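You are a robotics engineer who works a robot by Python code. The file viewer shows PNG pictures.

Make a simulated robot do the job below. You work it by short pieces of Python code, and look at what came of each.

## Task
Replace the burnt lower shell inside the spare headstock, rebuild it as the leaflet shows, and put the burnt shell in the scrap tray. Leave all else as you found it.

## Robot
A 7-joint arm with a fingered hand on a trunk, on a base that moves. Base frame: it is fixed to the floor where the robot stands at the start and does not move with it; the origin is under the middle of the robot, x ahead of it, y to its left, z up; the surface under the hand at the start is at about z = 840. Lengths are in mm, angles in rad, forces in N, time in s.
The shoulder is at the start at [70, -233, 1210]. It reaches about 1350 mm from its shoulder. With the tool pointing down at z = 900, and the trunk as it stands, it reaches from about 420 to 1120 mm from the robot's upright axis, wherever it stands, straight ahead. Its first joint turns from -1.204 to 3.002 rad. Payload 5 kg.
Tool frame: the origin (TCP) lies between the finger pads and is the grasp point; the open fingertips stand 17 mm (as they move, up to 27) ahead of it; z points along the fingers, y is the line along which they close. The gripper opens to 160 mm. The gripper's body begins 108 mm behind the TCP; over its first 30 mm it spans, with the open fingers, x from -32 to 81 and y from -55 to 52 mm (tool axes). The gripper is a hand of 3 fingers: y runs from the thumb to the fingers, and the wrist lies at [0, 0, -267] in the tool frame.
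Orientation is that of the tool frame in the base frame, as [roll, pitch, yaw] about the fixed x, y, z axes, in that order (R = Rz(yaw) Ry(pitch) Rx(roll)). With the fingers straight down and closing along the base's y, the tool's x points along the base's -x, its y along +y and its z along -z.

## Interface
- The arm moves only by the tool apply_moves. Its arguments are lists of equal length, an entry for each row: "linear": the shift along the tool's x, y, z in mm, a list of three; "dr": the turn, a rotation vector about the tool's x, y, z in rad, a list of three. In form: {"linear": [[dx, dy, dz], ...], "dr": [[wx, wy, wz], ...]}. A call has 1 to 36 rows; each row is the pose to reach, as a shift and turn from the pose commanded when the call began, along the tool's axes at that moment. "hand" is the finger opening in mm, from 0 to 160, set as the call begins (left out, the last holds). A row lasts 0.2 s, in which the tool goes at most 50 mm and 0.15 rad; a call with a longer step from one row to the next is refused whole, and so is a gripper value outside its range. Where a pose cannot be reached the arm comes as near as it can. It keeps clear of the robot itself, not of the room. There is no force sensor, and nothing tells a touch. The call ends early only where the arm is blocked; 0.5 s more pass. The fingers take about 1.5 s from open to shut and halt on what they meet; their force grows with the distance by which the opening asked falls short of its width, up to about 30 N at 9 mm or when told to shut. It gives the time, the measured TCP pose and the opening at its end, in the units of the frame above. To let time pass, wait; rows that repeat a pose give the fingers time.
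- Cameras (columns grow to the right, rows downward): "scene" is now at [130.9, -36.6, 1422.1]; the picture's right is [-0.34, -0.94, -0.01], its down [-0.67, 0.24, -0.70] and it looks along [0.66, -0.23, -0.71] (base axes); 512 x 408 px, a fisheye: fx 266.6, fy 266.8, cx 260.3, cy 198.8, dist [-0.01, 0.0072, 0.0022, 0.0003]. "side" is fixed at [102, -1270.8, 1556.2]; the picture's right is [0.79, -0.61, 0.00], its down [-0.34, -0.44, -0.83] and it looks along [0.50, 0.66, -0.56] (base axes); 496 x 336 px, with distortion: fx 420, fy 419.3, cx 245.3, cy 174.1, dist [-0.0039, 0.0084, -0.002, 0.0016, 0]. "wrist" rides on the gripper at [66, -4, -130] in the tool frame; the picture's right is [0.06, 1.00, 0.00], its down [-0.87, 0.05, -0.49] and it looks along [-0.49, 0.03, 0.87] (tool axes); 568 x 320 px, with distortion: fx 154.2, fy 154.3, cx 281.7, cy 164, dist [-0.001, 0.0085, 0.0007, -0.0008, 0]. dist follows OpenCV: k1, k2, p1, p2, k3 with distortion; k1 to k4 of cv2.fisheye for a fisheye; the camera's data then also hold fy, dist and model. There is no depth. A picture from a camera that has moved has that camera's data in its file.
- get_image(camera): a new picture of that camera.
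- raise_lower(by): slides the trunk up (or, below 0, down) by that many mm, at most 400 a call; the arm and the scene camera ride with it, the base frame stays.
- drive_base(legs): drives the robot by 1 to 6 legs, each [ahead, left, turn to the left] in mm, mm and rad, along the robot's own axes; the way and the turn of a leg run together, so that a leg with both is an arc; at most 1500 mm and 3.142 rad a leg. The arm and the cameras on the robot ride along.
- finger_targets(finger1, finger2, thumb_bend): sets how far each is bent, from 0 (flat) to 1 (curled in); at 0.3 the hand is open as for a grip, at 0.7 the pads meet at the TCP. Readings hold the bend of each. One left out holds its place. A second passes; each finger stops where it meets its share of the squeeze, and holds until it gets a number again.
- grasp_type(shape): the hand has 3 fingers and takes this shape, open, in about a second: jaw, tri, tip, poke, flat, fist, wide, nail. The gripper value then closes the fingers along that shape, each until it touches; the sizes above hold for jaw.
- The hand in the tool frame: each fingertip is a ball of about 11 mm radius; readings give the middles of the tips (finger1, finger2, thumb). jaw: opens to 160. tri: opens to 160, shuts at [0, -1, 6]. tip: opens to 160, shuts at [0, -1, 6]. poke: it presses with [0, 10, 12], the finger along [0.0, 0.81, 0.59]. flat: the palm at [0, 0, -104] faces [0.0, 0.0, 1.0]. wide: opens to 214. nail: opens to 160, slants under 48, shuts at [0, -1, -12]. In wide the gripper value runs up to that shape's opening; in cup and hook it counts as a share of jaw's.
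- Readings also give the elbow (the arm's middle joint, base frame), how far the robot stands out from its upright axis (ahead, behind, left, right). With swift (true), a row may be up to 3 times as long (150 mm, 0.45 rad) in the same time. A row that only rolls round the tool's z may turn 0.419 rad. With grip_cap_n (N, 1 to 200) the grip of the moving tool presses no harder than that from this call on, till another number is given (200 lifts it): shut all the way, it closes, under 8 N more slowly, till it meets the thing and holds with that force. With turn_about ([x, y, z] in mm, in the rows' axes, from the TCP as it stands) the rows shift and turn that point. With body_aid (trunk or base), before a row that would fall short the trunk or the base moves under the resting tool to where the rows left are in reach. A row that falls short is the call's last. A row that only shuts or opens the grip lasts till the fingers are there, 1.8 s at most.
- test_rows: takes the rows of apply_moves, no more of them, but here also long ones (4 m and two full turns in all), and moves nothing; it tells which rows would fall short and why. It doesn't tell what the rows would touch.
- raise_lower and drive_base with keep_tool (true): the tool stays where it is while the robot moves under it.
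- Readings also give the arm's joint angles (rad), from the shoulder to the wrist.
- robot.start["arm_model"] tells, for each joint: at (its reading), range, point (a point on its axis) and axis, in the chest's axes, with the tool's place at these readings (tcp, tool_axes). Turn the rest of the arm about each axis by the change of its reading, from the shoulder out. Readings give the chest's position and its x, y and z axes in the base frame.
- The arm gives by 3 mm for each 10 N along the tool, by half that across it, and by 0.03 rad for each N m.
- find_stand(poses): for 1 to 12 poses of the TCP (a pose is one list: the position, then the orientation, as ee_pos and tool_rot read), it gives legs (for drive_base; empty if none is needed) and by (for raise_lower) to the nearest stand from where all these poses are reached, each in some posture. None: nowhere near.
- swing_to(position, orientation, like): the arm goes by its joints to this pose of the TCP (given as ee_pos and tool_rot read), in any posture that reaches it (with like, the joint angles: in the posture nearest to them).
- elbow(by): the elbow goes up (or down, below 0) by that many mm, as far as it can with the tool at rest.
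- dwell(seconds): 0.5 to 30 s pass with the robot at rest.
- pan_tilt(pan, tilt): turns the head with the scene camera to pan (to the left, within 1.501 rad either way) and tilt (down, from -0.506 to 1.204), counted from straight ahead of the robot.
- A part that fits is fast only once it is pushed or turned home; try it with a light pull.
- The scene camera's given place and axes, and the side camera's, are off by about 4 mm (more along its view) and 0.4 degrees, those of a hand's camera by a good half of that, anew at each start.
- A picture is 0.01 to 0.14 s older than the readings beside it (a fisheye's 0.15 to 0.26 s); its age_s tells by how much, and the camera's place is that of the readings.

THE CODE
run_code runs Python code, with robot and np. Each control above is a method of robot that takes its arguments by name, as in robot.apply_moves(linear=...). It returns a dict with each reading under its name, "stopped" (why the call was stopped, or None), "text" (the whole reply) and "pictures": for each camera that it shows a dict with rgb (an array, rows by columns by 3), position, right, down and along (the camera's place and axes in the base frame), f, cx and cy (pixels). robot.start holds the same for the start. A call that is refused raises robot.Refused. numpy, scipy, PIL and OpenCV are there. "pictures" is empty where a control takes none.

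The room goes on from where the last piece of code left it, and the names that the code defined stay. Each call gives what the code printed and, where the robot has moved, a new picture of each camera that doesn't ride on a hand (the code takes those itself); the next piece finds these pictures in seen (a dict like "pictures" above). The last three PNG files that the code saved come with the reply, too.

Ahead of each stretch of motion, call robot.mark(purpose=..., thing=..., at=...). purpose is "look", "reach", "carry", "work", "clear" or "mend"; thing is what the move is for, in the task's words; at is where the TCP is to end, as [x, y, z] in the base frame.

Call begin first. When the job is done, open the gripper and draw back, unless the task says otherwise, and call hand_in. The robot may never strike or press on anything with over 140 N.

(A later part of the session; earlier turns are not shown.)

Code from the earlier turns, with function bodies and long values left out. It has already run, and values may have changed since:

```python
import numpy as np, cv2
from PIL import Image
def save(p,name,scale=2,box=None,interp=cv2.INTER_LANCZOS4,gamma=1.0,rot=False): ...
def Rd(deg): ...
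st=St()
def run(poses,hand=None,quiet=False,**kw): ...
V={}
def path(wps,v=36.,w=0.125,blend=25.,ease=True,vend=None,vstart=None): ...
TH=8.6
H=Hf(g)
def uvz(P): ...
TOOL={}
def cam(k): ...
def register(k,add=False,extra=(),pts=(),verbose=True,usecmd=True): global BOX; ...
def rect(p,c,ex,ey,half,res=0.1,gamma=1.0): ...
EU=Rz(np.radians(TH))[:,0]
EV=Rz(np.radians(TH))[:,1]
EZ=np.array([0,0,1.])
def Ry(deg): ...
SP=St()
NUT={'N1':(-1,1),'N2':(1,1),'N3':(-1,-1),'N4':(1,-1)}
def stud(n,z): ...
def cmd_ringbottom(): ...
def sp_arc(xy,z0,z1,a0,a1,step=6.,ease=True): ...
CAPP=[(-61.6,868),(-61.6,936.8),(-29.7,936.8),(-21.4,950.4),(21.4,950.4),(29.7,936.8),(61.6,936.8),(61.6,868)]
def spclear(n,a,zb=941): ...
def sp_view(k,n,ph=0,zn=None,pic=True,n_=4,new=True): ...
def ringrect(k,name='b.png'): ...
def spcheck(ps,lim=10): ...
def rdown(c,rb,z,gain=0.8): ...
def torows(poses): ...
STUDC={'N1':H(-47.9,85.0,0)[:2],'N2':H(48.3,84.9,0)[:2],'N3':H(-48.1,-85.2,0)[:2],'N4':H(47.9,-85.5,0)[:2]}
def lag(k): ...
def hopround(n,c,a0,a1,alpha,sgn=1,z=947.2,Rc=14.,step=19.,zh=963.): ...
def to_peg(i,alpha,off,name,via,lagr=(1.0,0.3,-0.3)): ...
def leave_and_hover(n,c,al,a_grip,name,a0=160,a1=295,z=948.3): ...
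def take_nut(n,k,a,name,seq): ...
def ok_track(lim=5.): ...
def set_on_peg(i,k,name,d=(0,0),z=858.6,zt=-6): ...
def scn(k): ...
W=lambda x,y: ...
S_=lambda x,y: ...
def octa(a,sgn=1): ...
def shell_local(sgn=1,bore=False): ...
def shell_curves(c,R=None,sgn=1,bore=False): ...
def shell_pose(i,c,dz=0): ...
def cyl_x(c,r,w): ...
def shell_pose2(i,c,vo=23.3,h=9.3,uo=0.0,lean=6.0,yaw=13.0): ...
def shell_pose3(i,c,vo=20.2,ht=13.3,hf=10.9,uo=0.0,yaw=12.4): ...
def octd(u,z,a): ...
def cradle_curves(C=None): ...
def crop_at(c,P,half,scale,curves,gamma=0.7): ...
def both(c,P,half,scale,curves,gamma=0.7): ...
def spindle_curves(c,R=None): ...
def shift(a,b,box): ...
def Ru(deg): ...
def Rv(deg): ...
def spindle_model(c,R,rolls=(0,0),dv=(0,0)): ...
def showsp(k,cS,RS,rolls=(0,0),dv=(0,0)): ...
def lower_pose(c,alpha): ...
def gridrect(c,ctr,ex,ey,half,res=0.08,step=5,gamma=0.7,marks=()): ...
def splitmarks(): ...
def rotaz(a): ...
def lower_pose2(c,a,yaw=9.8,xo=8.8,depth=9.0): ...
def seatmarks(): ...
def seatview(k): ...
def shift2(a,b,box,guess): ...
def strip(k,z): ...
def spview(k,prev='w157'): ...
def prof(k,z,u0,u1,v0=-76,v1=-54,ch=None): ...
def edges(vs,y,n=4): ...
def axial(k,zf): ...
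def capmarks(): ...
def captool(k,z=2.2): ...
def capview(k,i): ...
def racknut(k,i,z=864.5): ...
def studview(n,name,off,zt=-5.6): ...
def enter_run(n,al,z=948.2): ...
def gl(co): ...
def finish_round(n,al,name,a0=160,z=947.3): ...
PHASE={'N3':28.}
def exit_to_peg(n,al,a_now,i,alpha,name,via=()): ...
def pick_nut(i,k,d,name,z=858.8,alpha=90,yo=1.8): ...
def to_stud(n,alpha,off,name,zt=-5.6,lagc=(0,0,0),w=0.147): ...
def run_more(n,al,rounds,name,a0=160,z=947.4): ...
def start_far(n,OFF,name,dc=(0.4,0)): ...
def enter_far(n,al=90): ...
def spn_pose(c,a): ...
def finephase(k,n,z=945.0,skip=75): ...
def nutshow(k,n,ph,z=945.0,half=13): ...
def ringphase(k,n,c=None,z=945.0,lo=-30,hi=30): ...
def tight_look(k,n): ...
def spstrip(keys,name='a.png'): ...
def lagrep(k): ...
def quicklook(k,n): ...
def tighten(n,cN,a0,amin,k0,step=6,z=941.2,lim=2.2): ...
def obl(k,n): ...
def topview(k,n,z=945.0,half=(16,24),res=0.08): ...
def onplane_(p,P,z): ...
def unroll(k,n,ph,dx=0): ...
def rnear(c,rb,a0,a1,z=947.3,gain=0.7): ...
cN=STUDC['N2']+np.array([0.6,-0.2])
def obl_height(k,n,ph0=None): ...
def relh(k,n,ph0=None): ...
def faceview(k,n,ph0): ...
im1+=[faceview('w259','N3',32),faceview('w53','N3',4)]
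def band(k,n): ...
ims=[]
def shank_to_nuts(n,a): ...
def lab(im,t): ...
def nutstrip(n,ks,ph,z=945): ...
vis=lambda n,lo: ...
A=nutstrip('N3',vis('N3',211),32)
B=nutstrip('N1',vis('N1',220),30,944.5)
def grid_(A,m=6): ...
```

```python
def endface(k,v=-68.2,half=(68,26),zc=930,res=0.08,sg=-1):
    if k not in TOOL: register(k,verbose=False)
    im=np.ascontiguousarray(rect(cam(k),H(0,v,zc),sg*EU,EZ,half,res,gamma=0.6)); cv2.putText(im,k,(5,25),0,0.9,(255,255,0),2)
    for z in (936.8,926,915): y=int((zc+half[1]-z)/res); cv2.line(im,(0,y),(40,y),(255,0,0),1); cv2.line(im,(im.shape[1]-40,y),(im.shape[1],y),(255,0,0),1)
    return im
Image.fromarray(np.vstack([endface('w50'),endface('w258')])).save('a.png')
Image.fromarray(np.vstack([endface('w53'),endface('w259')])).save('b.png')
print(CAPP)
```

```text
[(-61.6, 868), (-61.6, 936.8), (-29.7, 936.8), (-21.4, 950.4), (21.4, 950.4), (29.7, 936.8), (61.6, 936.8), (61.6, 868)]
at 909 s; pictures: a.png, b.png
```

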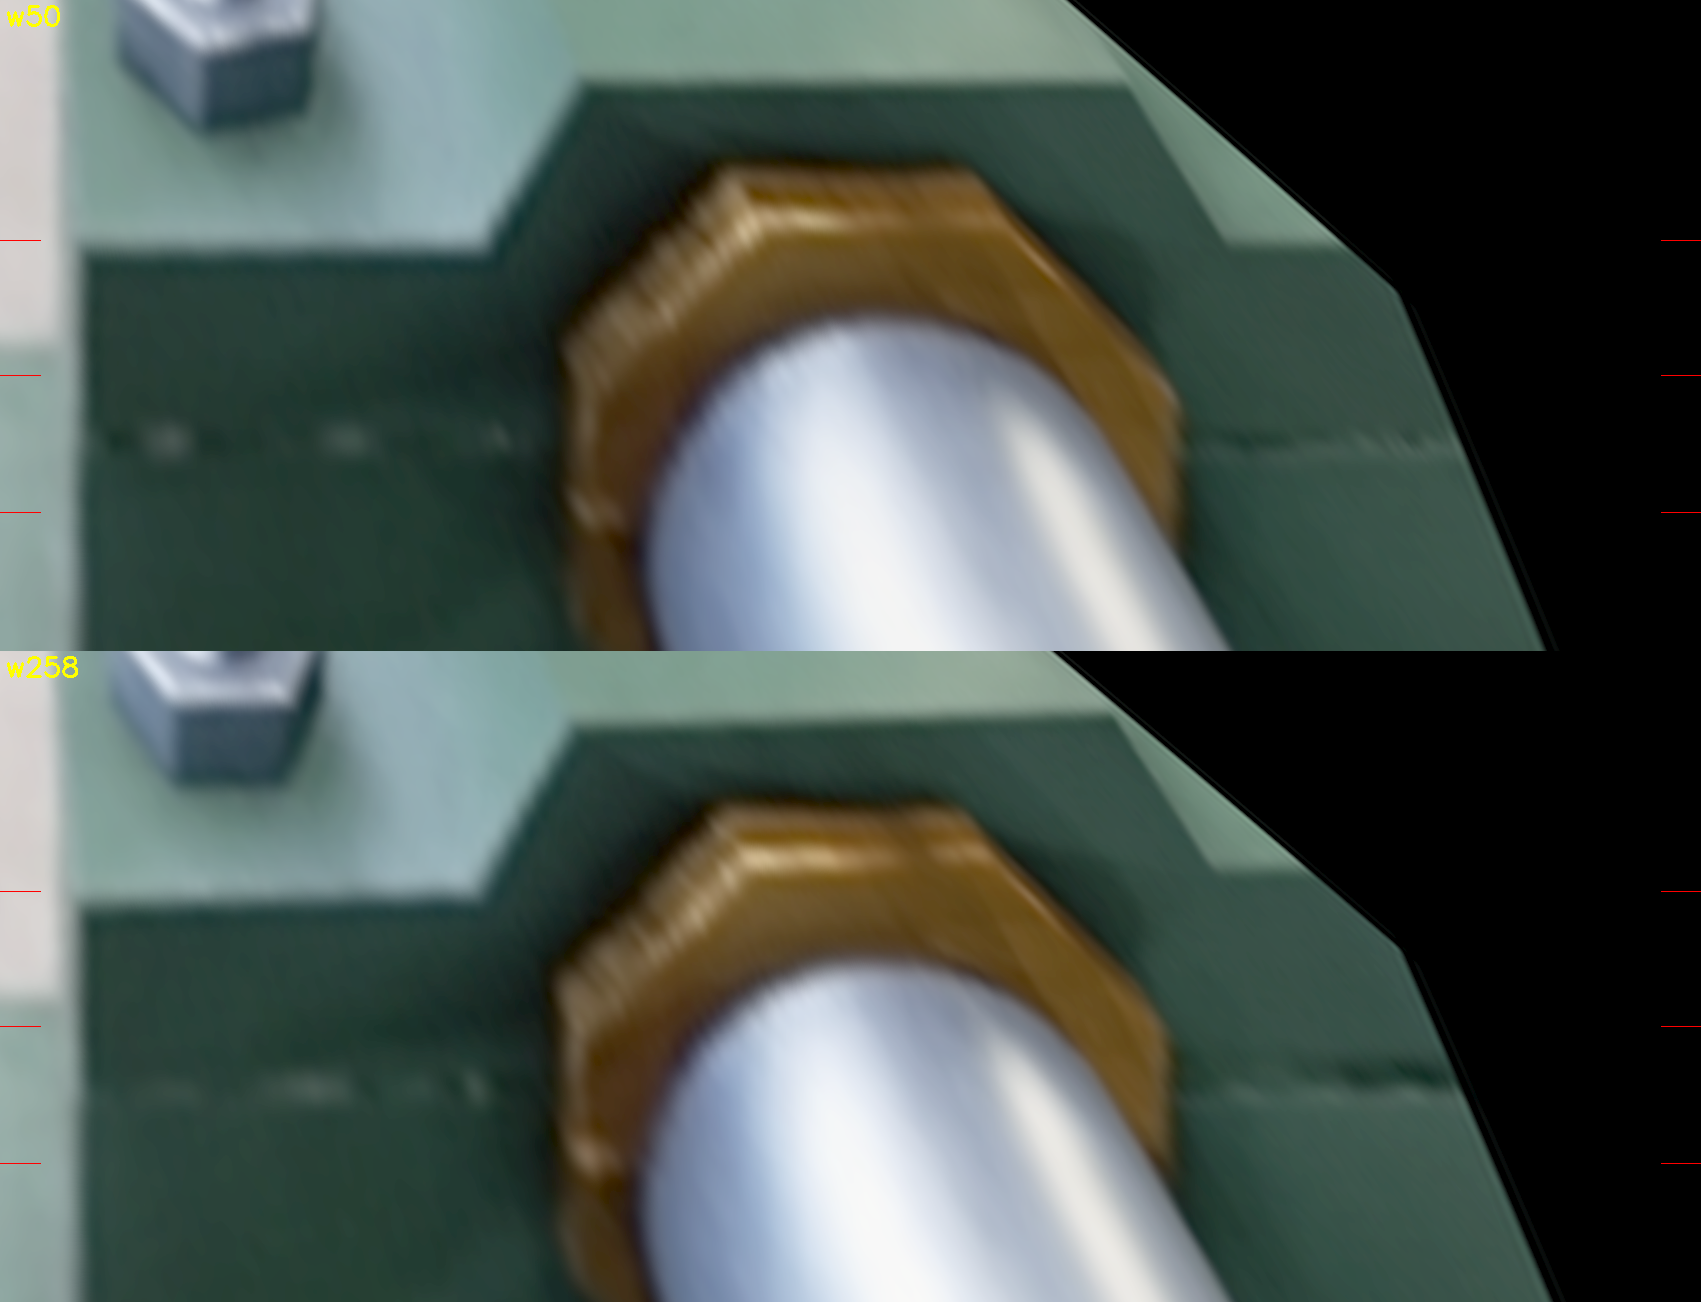

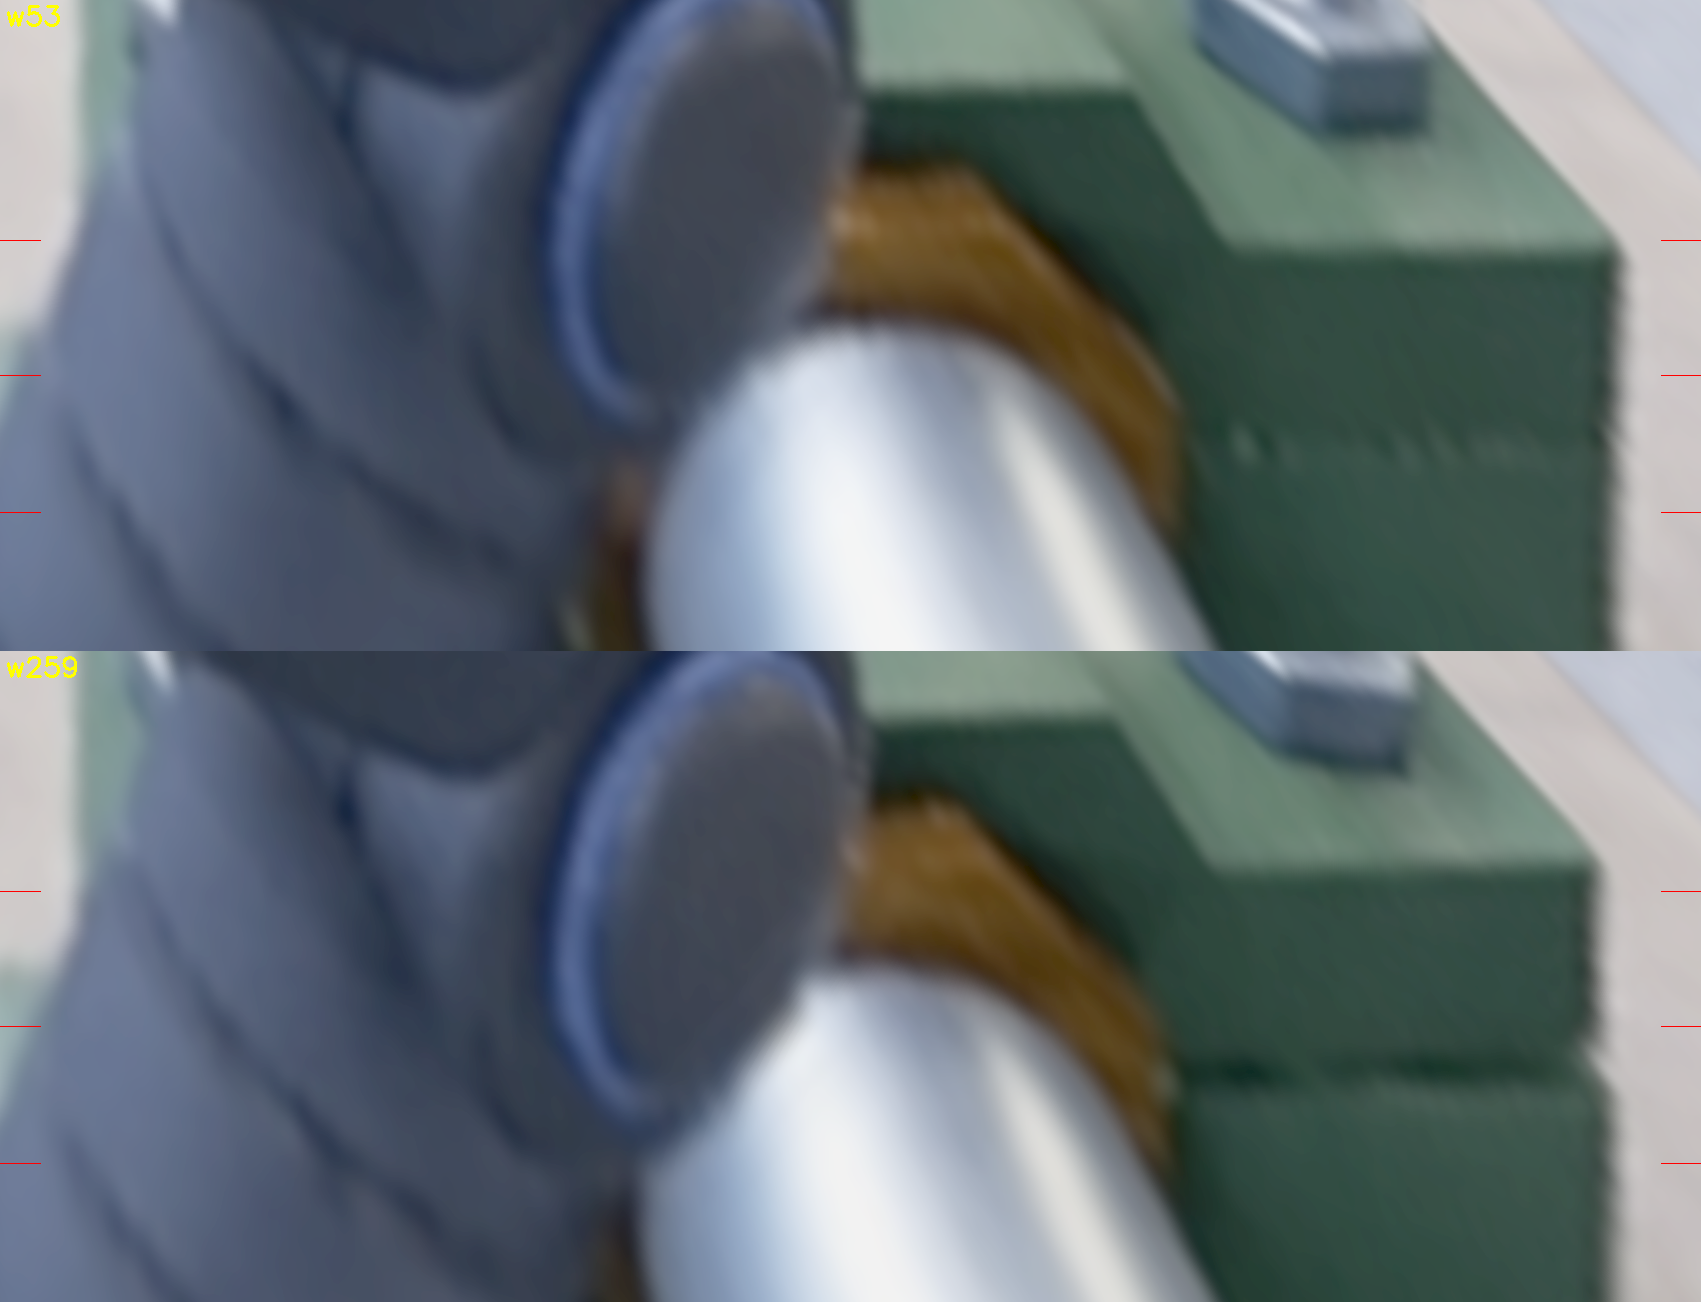

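```python
def earview(k,n,res=0.12):
    if k not in TOOL: register(k,verbose=False)
    su,sv=NUT[n]; c=np.r_[STUDC[n],936.8]
    im=np.ascontiguousarray(rect(cam(k),c,EU,EV,(24,26),res,gamma=0.7)); cx,cy=im.shape[1]/2,im.shape[0]/2
    for v in (-17,17): cv2.line(im,(0,int(cy-v/res)),(im.shape[1],int(cy-v/res)),(255,0,0),1)
    u=su*13.55; cv2.line(im,(int(cx+u/res),0),(int(cx+u/res),im.shape[0]),(255,0,0),1)
    cv2.putText(im,k+' '+n,(5,20),0,0.7,(255,255,0),2); return im
Image.fromarray(np.vstack([np.hstack([earview(k,'N3') for k in ('w64','w67','w211','w228b')]),np.hstack([earview(k,'N4') for k in ('w22','w228b','w248','w253')])])).save('a.png')
Image.fromarray(np.vstack([np.hstack([earview(k,'N1') for k in ('w59','w62','w220b','w237b')]),np.hstack([earview(k,'N2') for k in ('w53','w237b','w257_2','w259')])])).save('b.png')
```

```text
at 909 s; pictures: a.png, b.png
```

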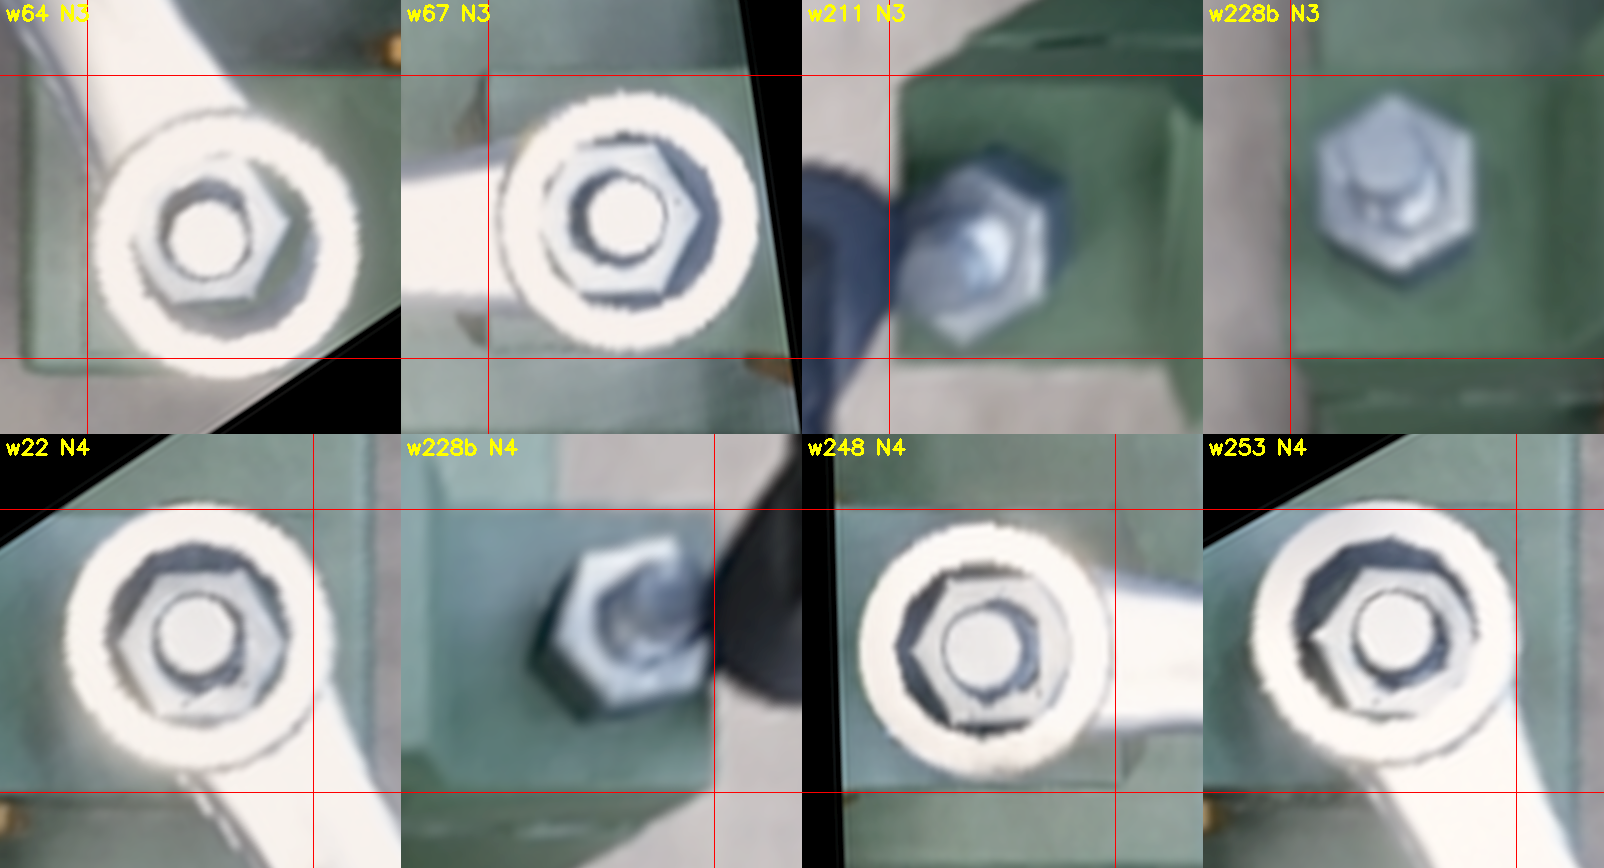

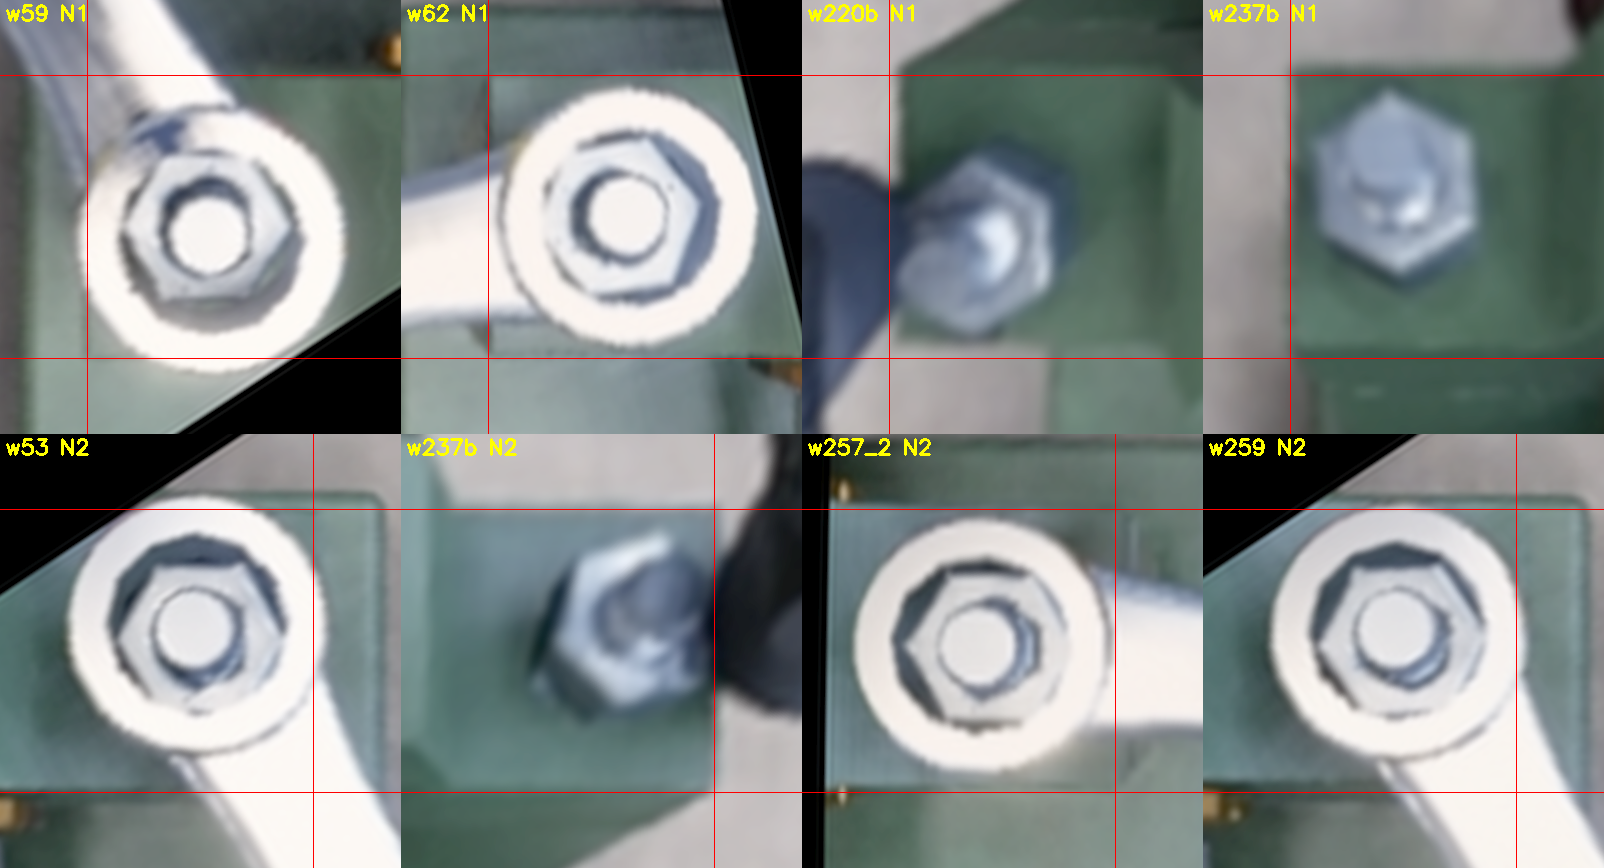

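```python
robot.mark(purpose="carry",thing="spanner",at=list(map(float,spn_pose(stud('N3',953),168)[0])))
def ease_lift(cN,a0,z0=940.9):
    return run([spn_pose(np.r_[cN,z0+dz],a0+da) for dz,da in ((0,1.2),(0.1,2.8),(0.5,3.4),(1.5,3.6),(2.8,3.2),(4.3,3.6),(6,3.4),(8,3.4))])
r=ease_lift(cN,-60)
c,rb=sp_view('w260','N2'); ringphase('w260','N2',c,lo=-8,hi=10); spstrip(['w254','w259','w260'])
```

```text
t 910.9 stop None pos [ 586.8 -430.3  950.1] psi -48.05 err [-1.46 -1.49 -0.42] rot mrad [ 0.1 -0.7  1.2] open 4.0 tips [[14.9, 13.3, -11.6], [-15.5, 12.3, -10.8], [-0.2, -18.0, -12.5]] q [ 1.46  0.97 -1.82  1.82 -1.25 -0.12  1.67]
w260 ring in tool [88.36 -2.16 -7.41] ring bottom [ 48.13  83.44 948.43] stud [ 48.93  84.93 951.3 ] r 3.95 d [0.8  1.49] alpha -56.5 cmd -56.6 lag [-0.23 -0.87 -1.46]
nut phase -56.0 (ring -56.5) offset 0.4 -0.4 score 92
at 911 s; pictures: scene, side, a.png
```

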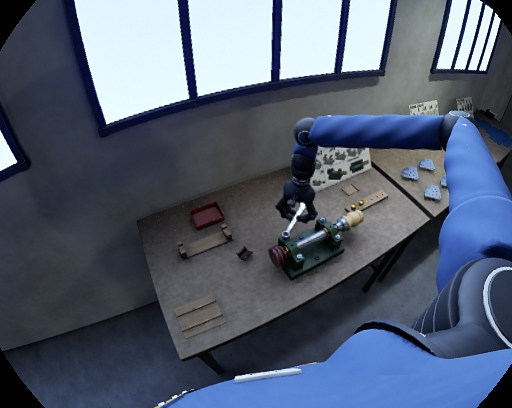

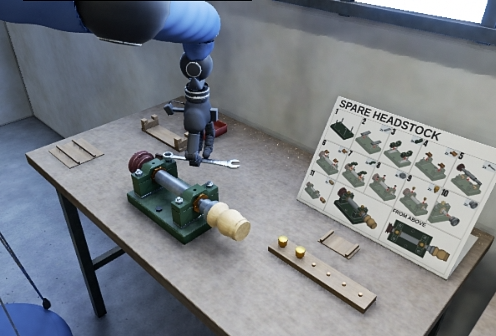

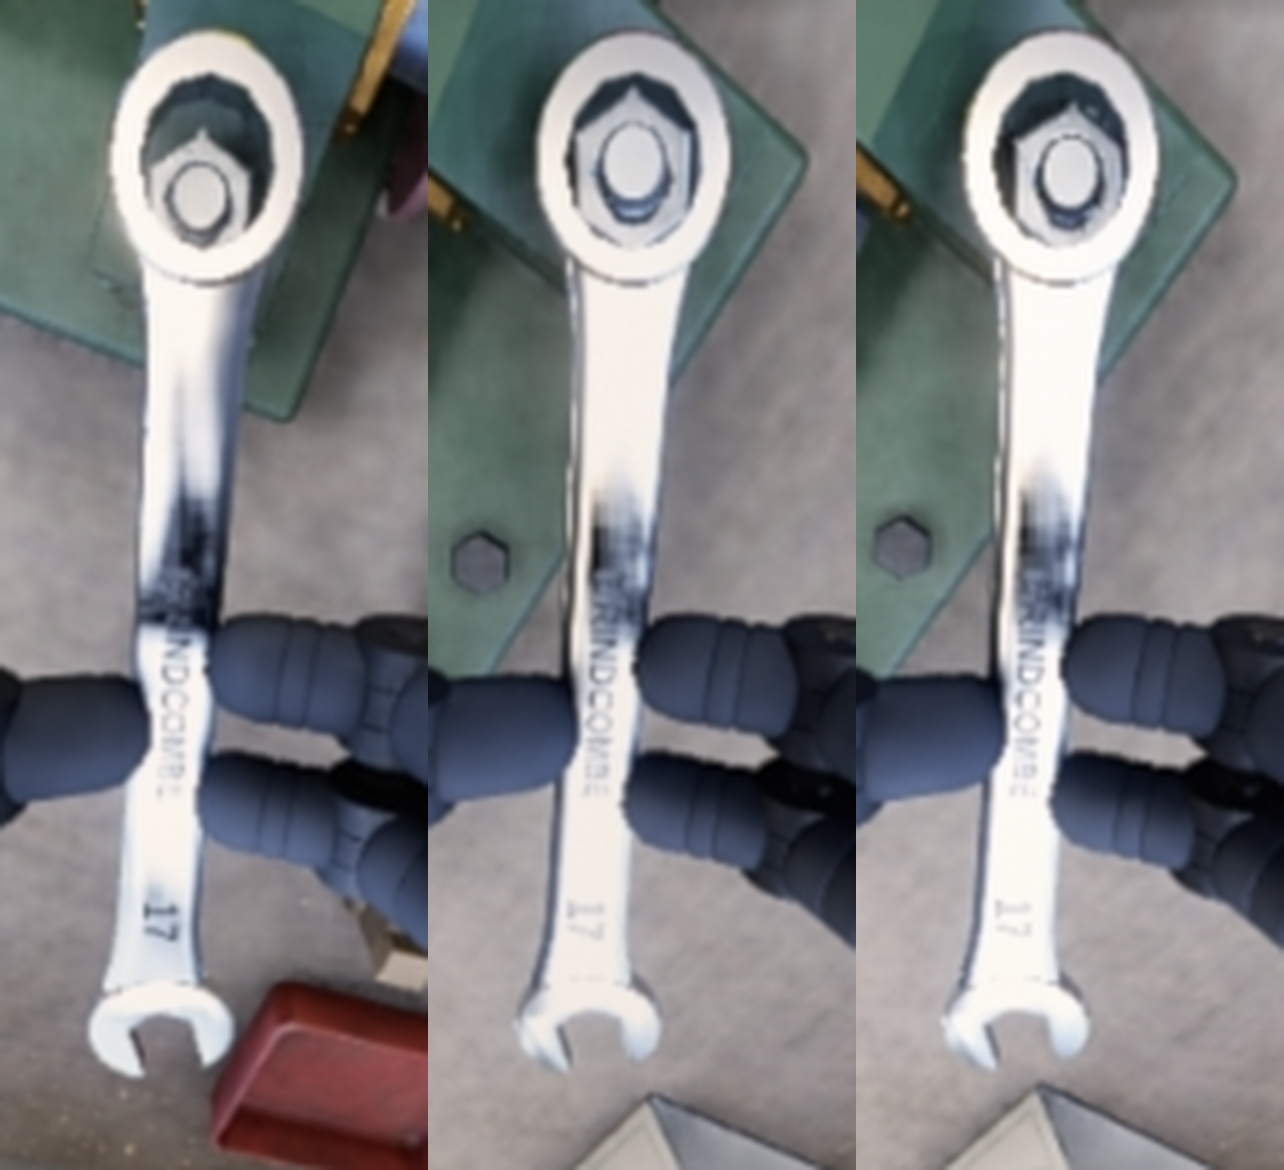

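```python
PHASE['N2']=-56
SP.top=np.array([88.45,-1.9,-6.8]); SP.R=Ry(-1.7)
p0=st.p.copy(); pe,Re=spn_pose(np.r_[STUDC['N3'],954.5],168)
Ra=lambda a:Rd(TH+a)@SP.R.T
wp=[(p0+EZ*26,Ra(-53)),(H(50,-5,992),Ra(5)),(H(-30,-30,995),Ra(70)),(H(-105,-56,988),Ra(135)),(pe+EZ*18,Ra(165)),(pe,Re)]
ps=path(wp,v=36,w=0.19,blend=14,vstart=[0.25,0.6],vend=[0.55,0.28,0.12,0.05]); spcheck(ps,7); print(len(ps))
lin,dr=torows(ps); print(robot.test_rows(linear=lin,dr=dr)['text'][:100])
r=run(ps,swift=True)
c,rb=sp_view('w261','N3'); ringrect('w261'); ringphase('w261','N3',c,lo=-24,hi=24)
print(obl('w261','N1'))
```

```text
26
every row is in reach
fingertips at the last pose, as now bent (base frame): [[383.0, -557.0, 968.0]
t 916.3 stop None pos [ 369.4 -544.4  957.7] psi 176.62 err [ 0.42 -1.36  1.62] rot mrad [1.9 4.6 2.5] open 6.2 tips [[14.9, 13.3, -11.6], [-15.5, 12.3, -10.8], [-0.2, -18.0, -12.5]] q [ 1.56  1.41 -2.04  2.22 -1.17 -0.3  -2.33]
w261 ring in tool [88.52 -2.36 -8.81] ring bottom [-48.29 -85.75 956.94] stud [-48.38 -85.25 951.3 ] r 4.02 d [-0.1  0.5] alpha 167.7 cmd 168.0 lag [-0.35 -0.59  0.76]
nut phase 168.7 (ring 167.7) offset 0.2 0.2 score 72
(np.float64(48.71624670744458), np.float64(222.5492608461267), array([77.6 , 79.65]))
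at 916 s; pictures: scene, side, a.png, b.png
```

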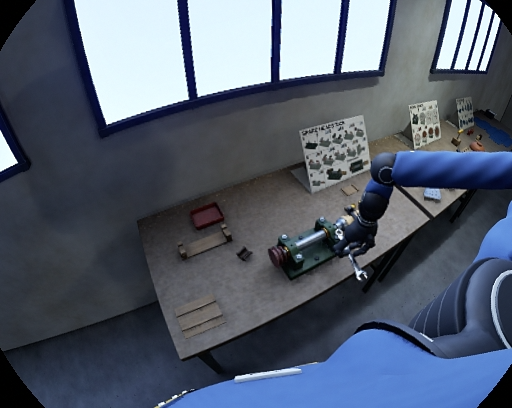

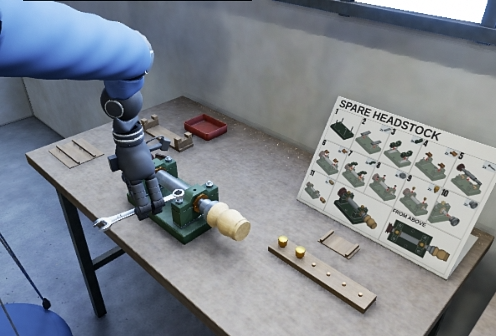

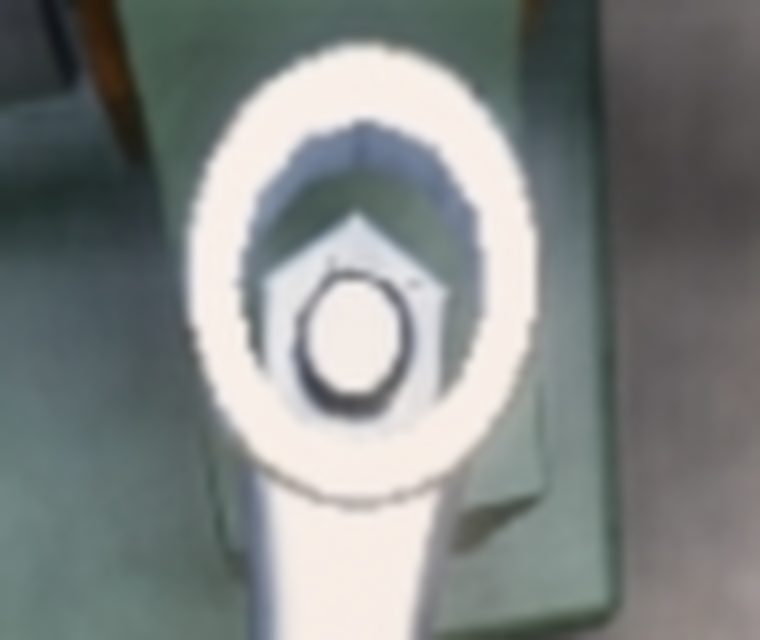

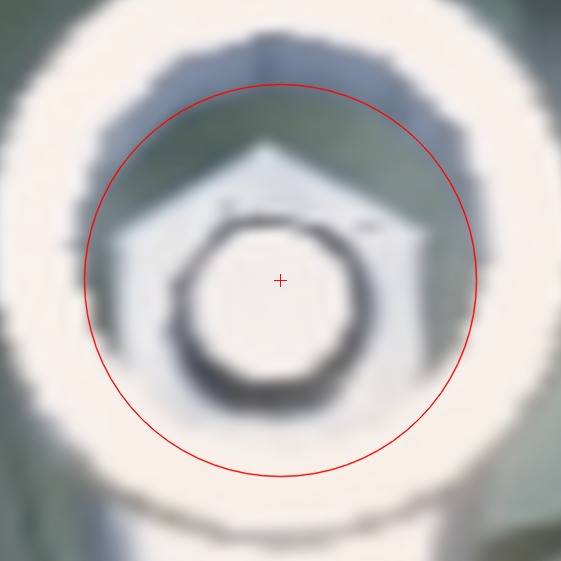

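```python
r=rnear(c,rb,168,168.6,z=947.8,gain=0.6)
c,rb=sp_view('w262','N3'); ringrect('w262'); ringphase('w262','N3',c,lo=-10,hi=10)
ims=[faceview(k,'N1',32) for k in ('w261','w262')]; [band(k,'N1') for k in ('w261','w262')]
Image.fromarray(np.hstack(ims+[cv2.resize(nutshow('w262','N1',32,944.5),(601,601))])).save('c.png')
```

```text
t 917.4 stop None pos [ 370.4 -543.9  947. ] psi 177.08 err [ 1.55 -0.22  0.06] rot mrad [3.8 3.5 0.1] open 6.2 tips [[14.9, 13.3, -11.6], [-15.5, 12.3, -10.8], [-0.2, -18.0, -12.5]] q [ 1.55  1.4  -2.04  2.2  -1.15 -0.31 -2.35]
w262 ring in tool [88.47 -2.36 -8.68] ring bottom [-48.25 -84.8  946.66] stud [-48.45 -85.28 951.3 ] r 4.06 d [-0.2  -0.49] alpha 168.6 cmd 168.6 lag [-0.3  -0.32 -0.33]
nut phase 168.1 (ring 168.6) offset 0.0 0.0 score 87
w261 N1 top 944.48 bottom 937.20 face 7.28 | shoulder-top 4.96 shoulder-bottom 12.24
w262 N1 top 944.60 bottom 937.16 face 7.44 | shoulder-top 4.92 shoulder-bottom 12.36
w261 N1 band 4.64
w262 N1 band 4.40
at 917 s; pictures: scene, side, a.png, b.png, c.png
```

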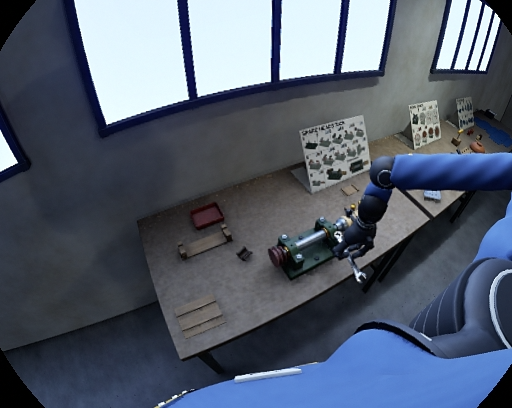

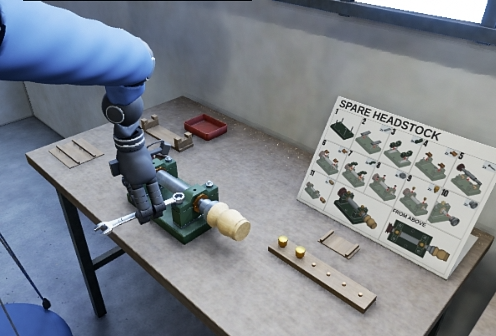

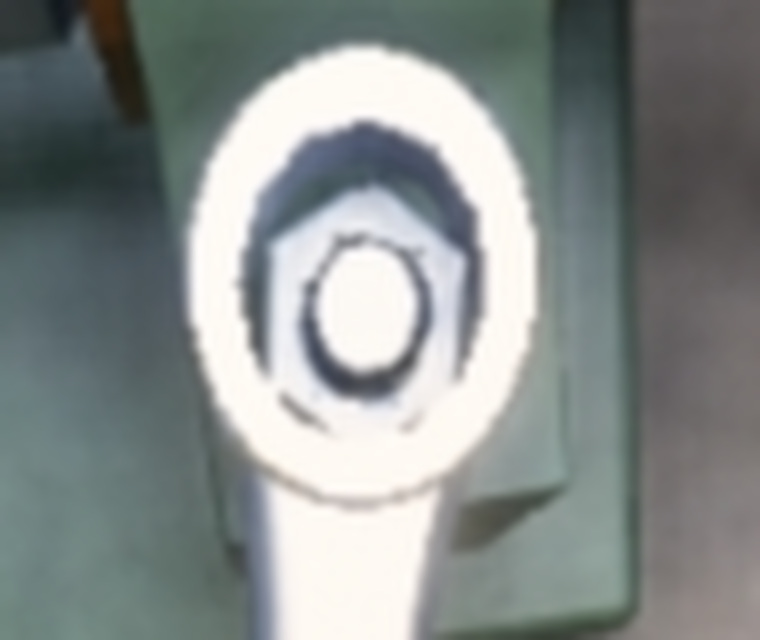

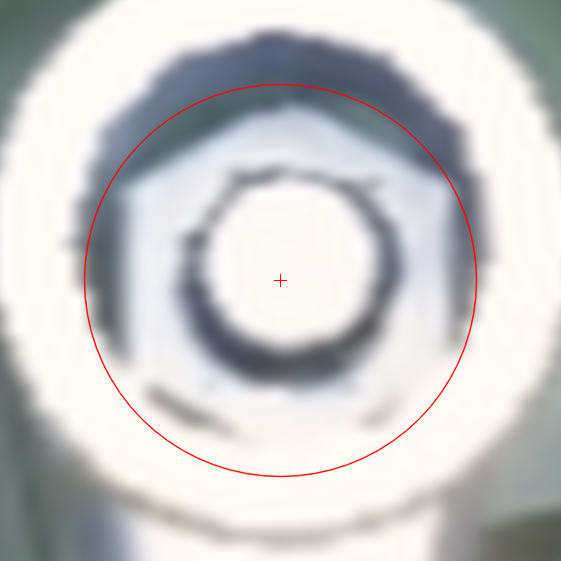

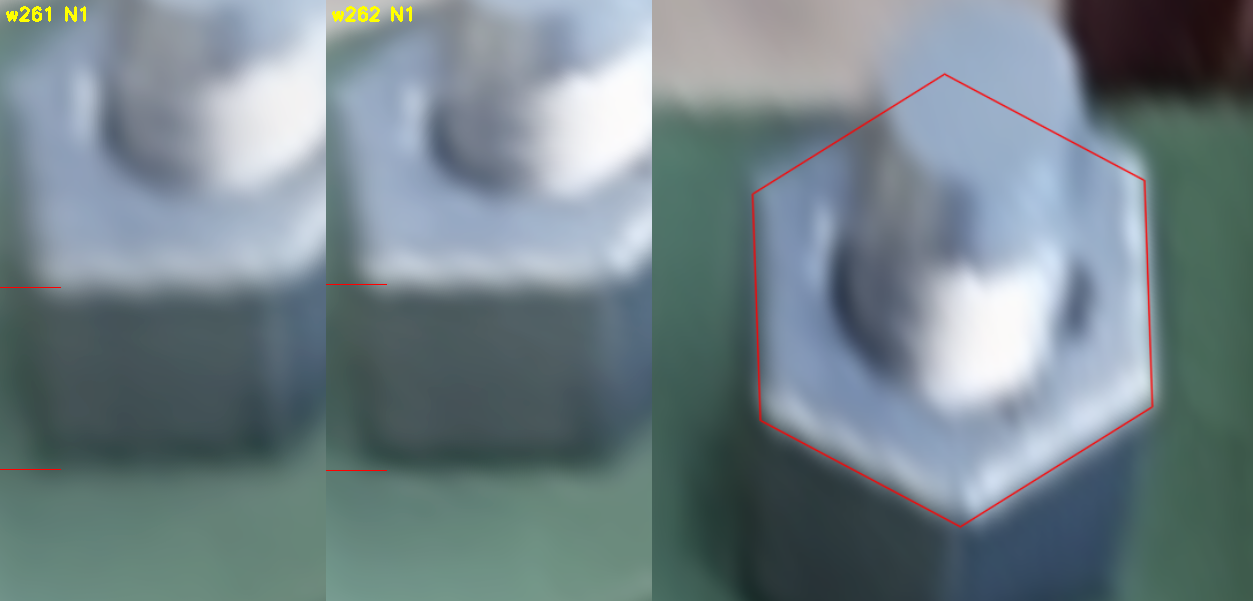

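```python
robot.mark(purpose="work",thing="tighten the nut with the spanner",at=list(map(float,spn_pose(np.r_[STUDC['N3'],941],108)[0])))
r=rdown(c,rb,941.3,gain=0.6)
c,rb=sp_view('w263','N3'); ringrect('w263'); print(uvz(cmd_ringbottom()))
```

```text
t 918.9 stop None pos [ 370.  -545.2  942.2] psi 177.09 err [ 1.23 -1.22  0.62] rot mrad [5.7 2.4 0.1] open 6.2 tips [[14.9, 13.3, -11.6], [-15.5, 12.3, -10.8], [-0.2, -18.0, -12.5]] q [ 1.54  1.4  -2.04  2.2  -1.13 -0.32 -2.36]
w263 ring in tool [ 88.45  -2.78 -10.25] ring bottom [-48.62 -85.17 943.07] stud [-48.3 -85.1 951.3] r 4.03 d [0.32 0.07] alpha 168.6 cmd 168.6 lag [-0.68 -0.85 -0.23]
[-48.28 -85.19 940.  ]
at 920 s; pictures: scene, side, a.png, b.png
```

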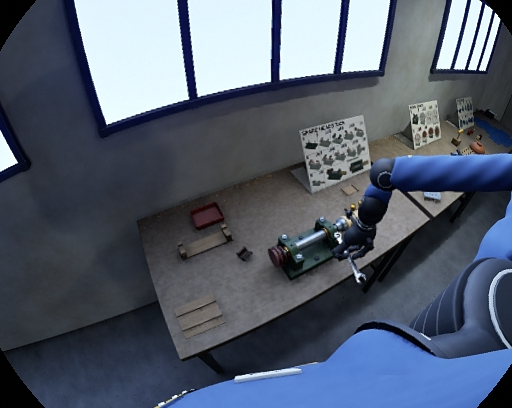

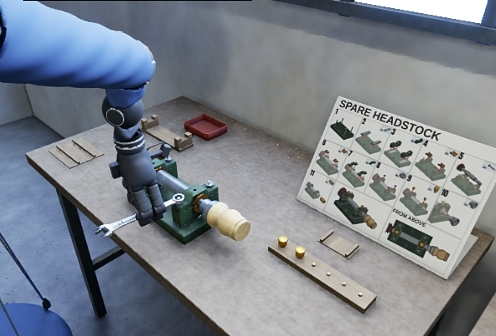

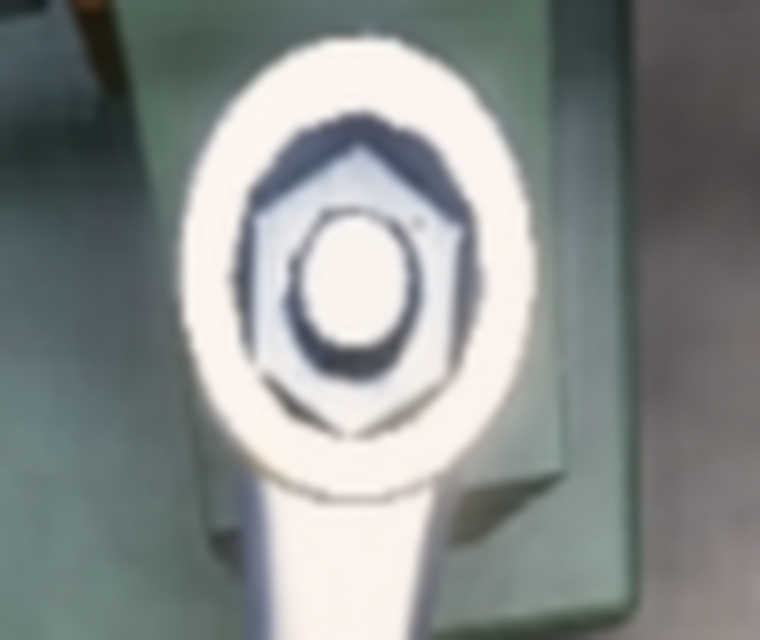

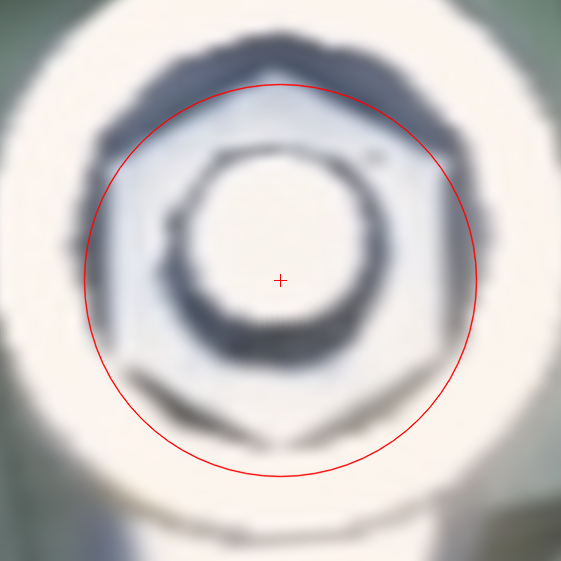

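```python
SP.top=np.array([88.45,-2.3,-8.6]); SP.R=Ry(-0.7)
cb=cmd_ringbottom(); print(uvz(cb))
cN=STUDC['N3']+0.5*(cb[:2]-STUDC['N3'])
print(uvz(np.r_[cN,0]),uvz(np.r_[STUDC['N3'],0]))
a=tighten('N3',cN,168.6,147,'w264',step=7,z=940.3)
```

```text
[-48.06 -84.83 941.8 ]
[-48.08 -85.02   0.  ] [-48.1 -85.2   0. ]
w264_0 cmd 161.6 nut 164.6 d 3.0 lag [-0.4  0.8 -0.3] meas [ 0.7  0.3 -1.4] [4. 2. 3.] ring [88.6 -2.8 -9.7] rbz 941.9 open 6.4
w264_1 cmd 154.6 nut 158.4 d 3.8 lag [-0.5  0.9 -0.3] meas [ 0.1  0.8 -0.7] [-2. -2. -4.] ring [ 88.5  -2.5 -10.2] rbz 942.1 open 6.5
w264_2 cmd 147.6 nut 151.9 d 4.3 lag [-0.6  0.9 -0.6] meas [ 0.4  0.2 -1.4] [-1. -0. -4.] ring [ 88.5  -3.  -10.3] rbz 942.5 open 4.6
at 938 s; pictures: scene, side, a.png, b.png
```

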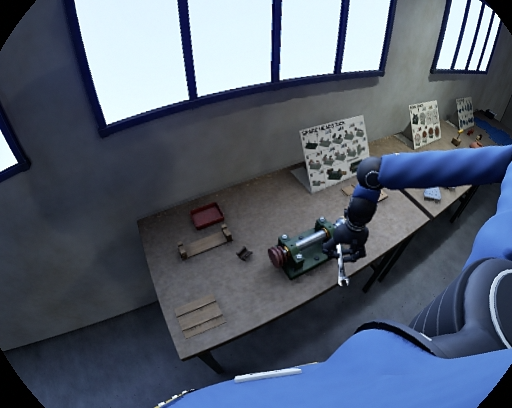

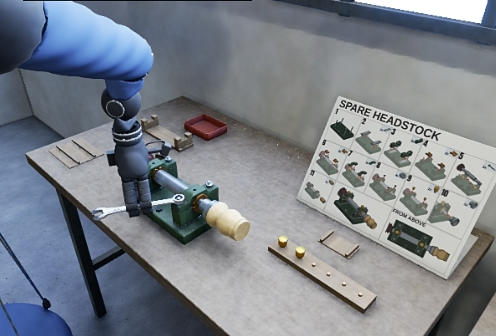

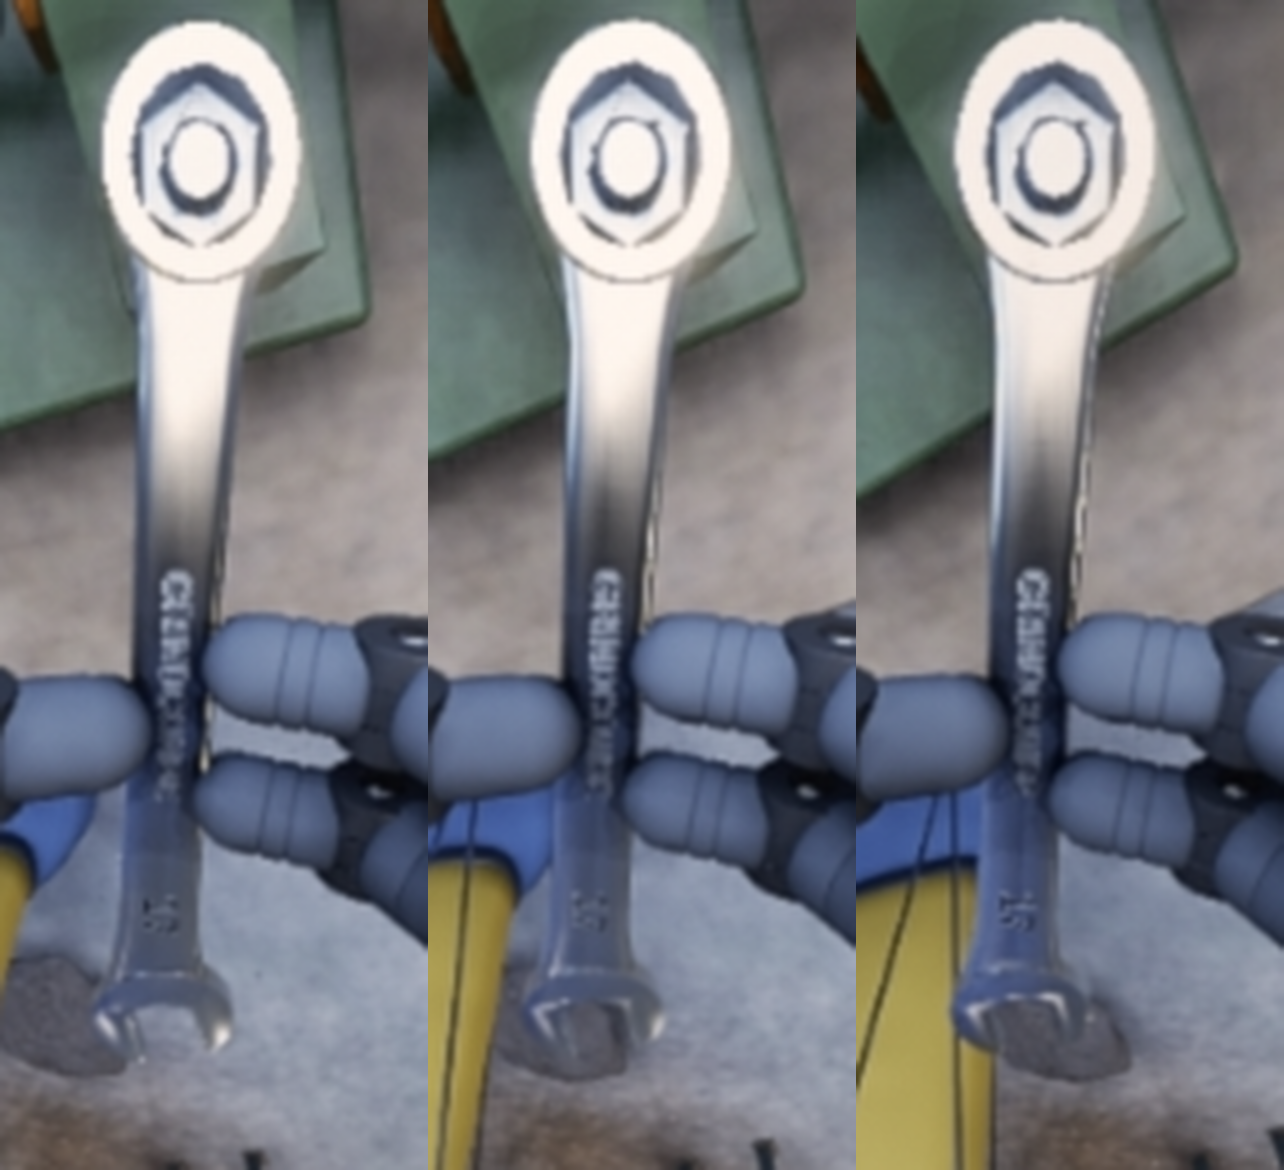

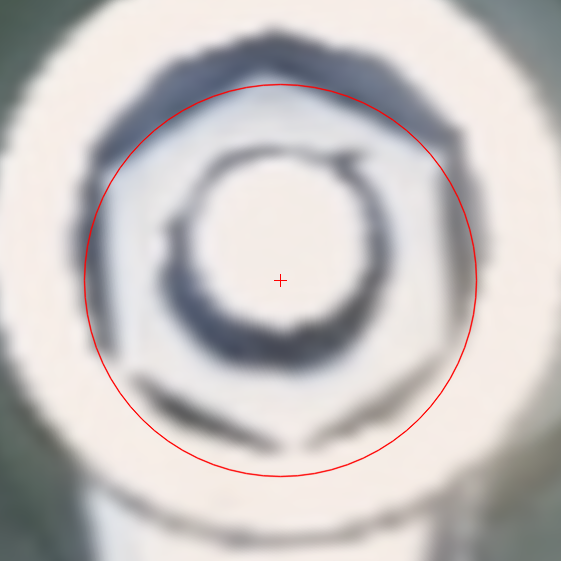

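```python
ks=['w62','w67','w261','w263','w264_2']
Image.fromarray(np.hstack([cv2.resize((255*(V[k]['rgb'][100:250,250:310]/255.)**0.7).astype(np.uint8),None,fx=6.5,fy=6.5,interpolation=cv2.INTER_LANCZOS4) for k in ks])).save('a.png')
for k in ks: print(k,V[k]['tips'].tolist())
save(V['w264_2_side'],'b.png',8,box=(85,170,200,240))
```

```text
w62 [[14.7, 12.5, -10.3], [-14.3, 12.7, -10.7], [0.2, -18.0, -12.5]]
w67 [[14.7, 12.5, -10.3], [-14.3, 12.7, -10.7], [0.2, -18.0, -12.5]]
w261 [[14.9, 13.3, -11.6], [-15.5, 12.3, -10.8], [-0.2, -18.0, -12.5]]
w263 [[14.9, 13.3, -11.6], [-15.5, 12.3, -10.8], [-0.2, -18.0, -12.5]]
w264_2 [[14.9, 13.3, -11.6], [-15.5, 12.3, -10.8], [0.0, -18.1, -12.3]]
at 938 s; pictures: a.png, b.png
```

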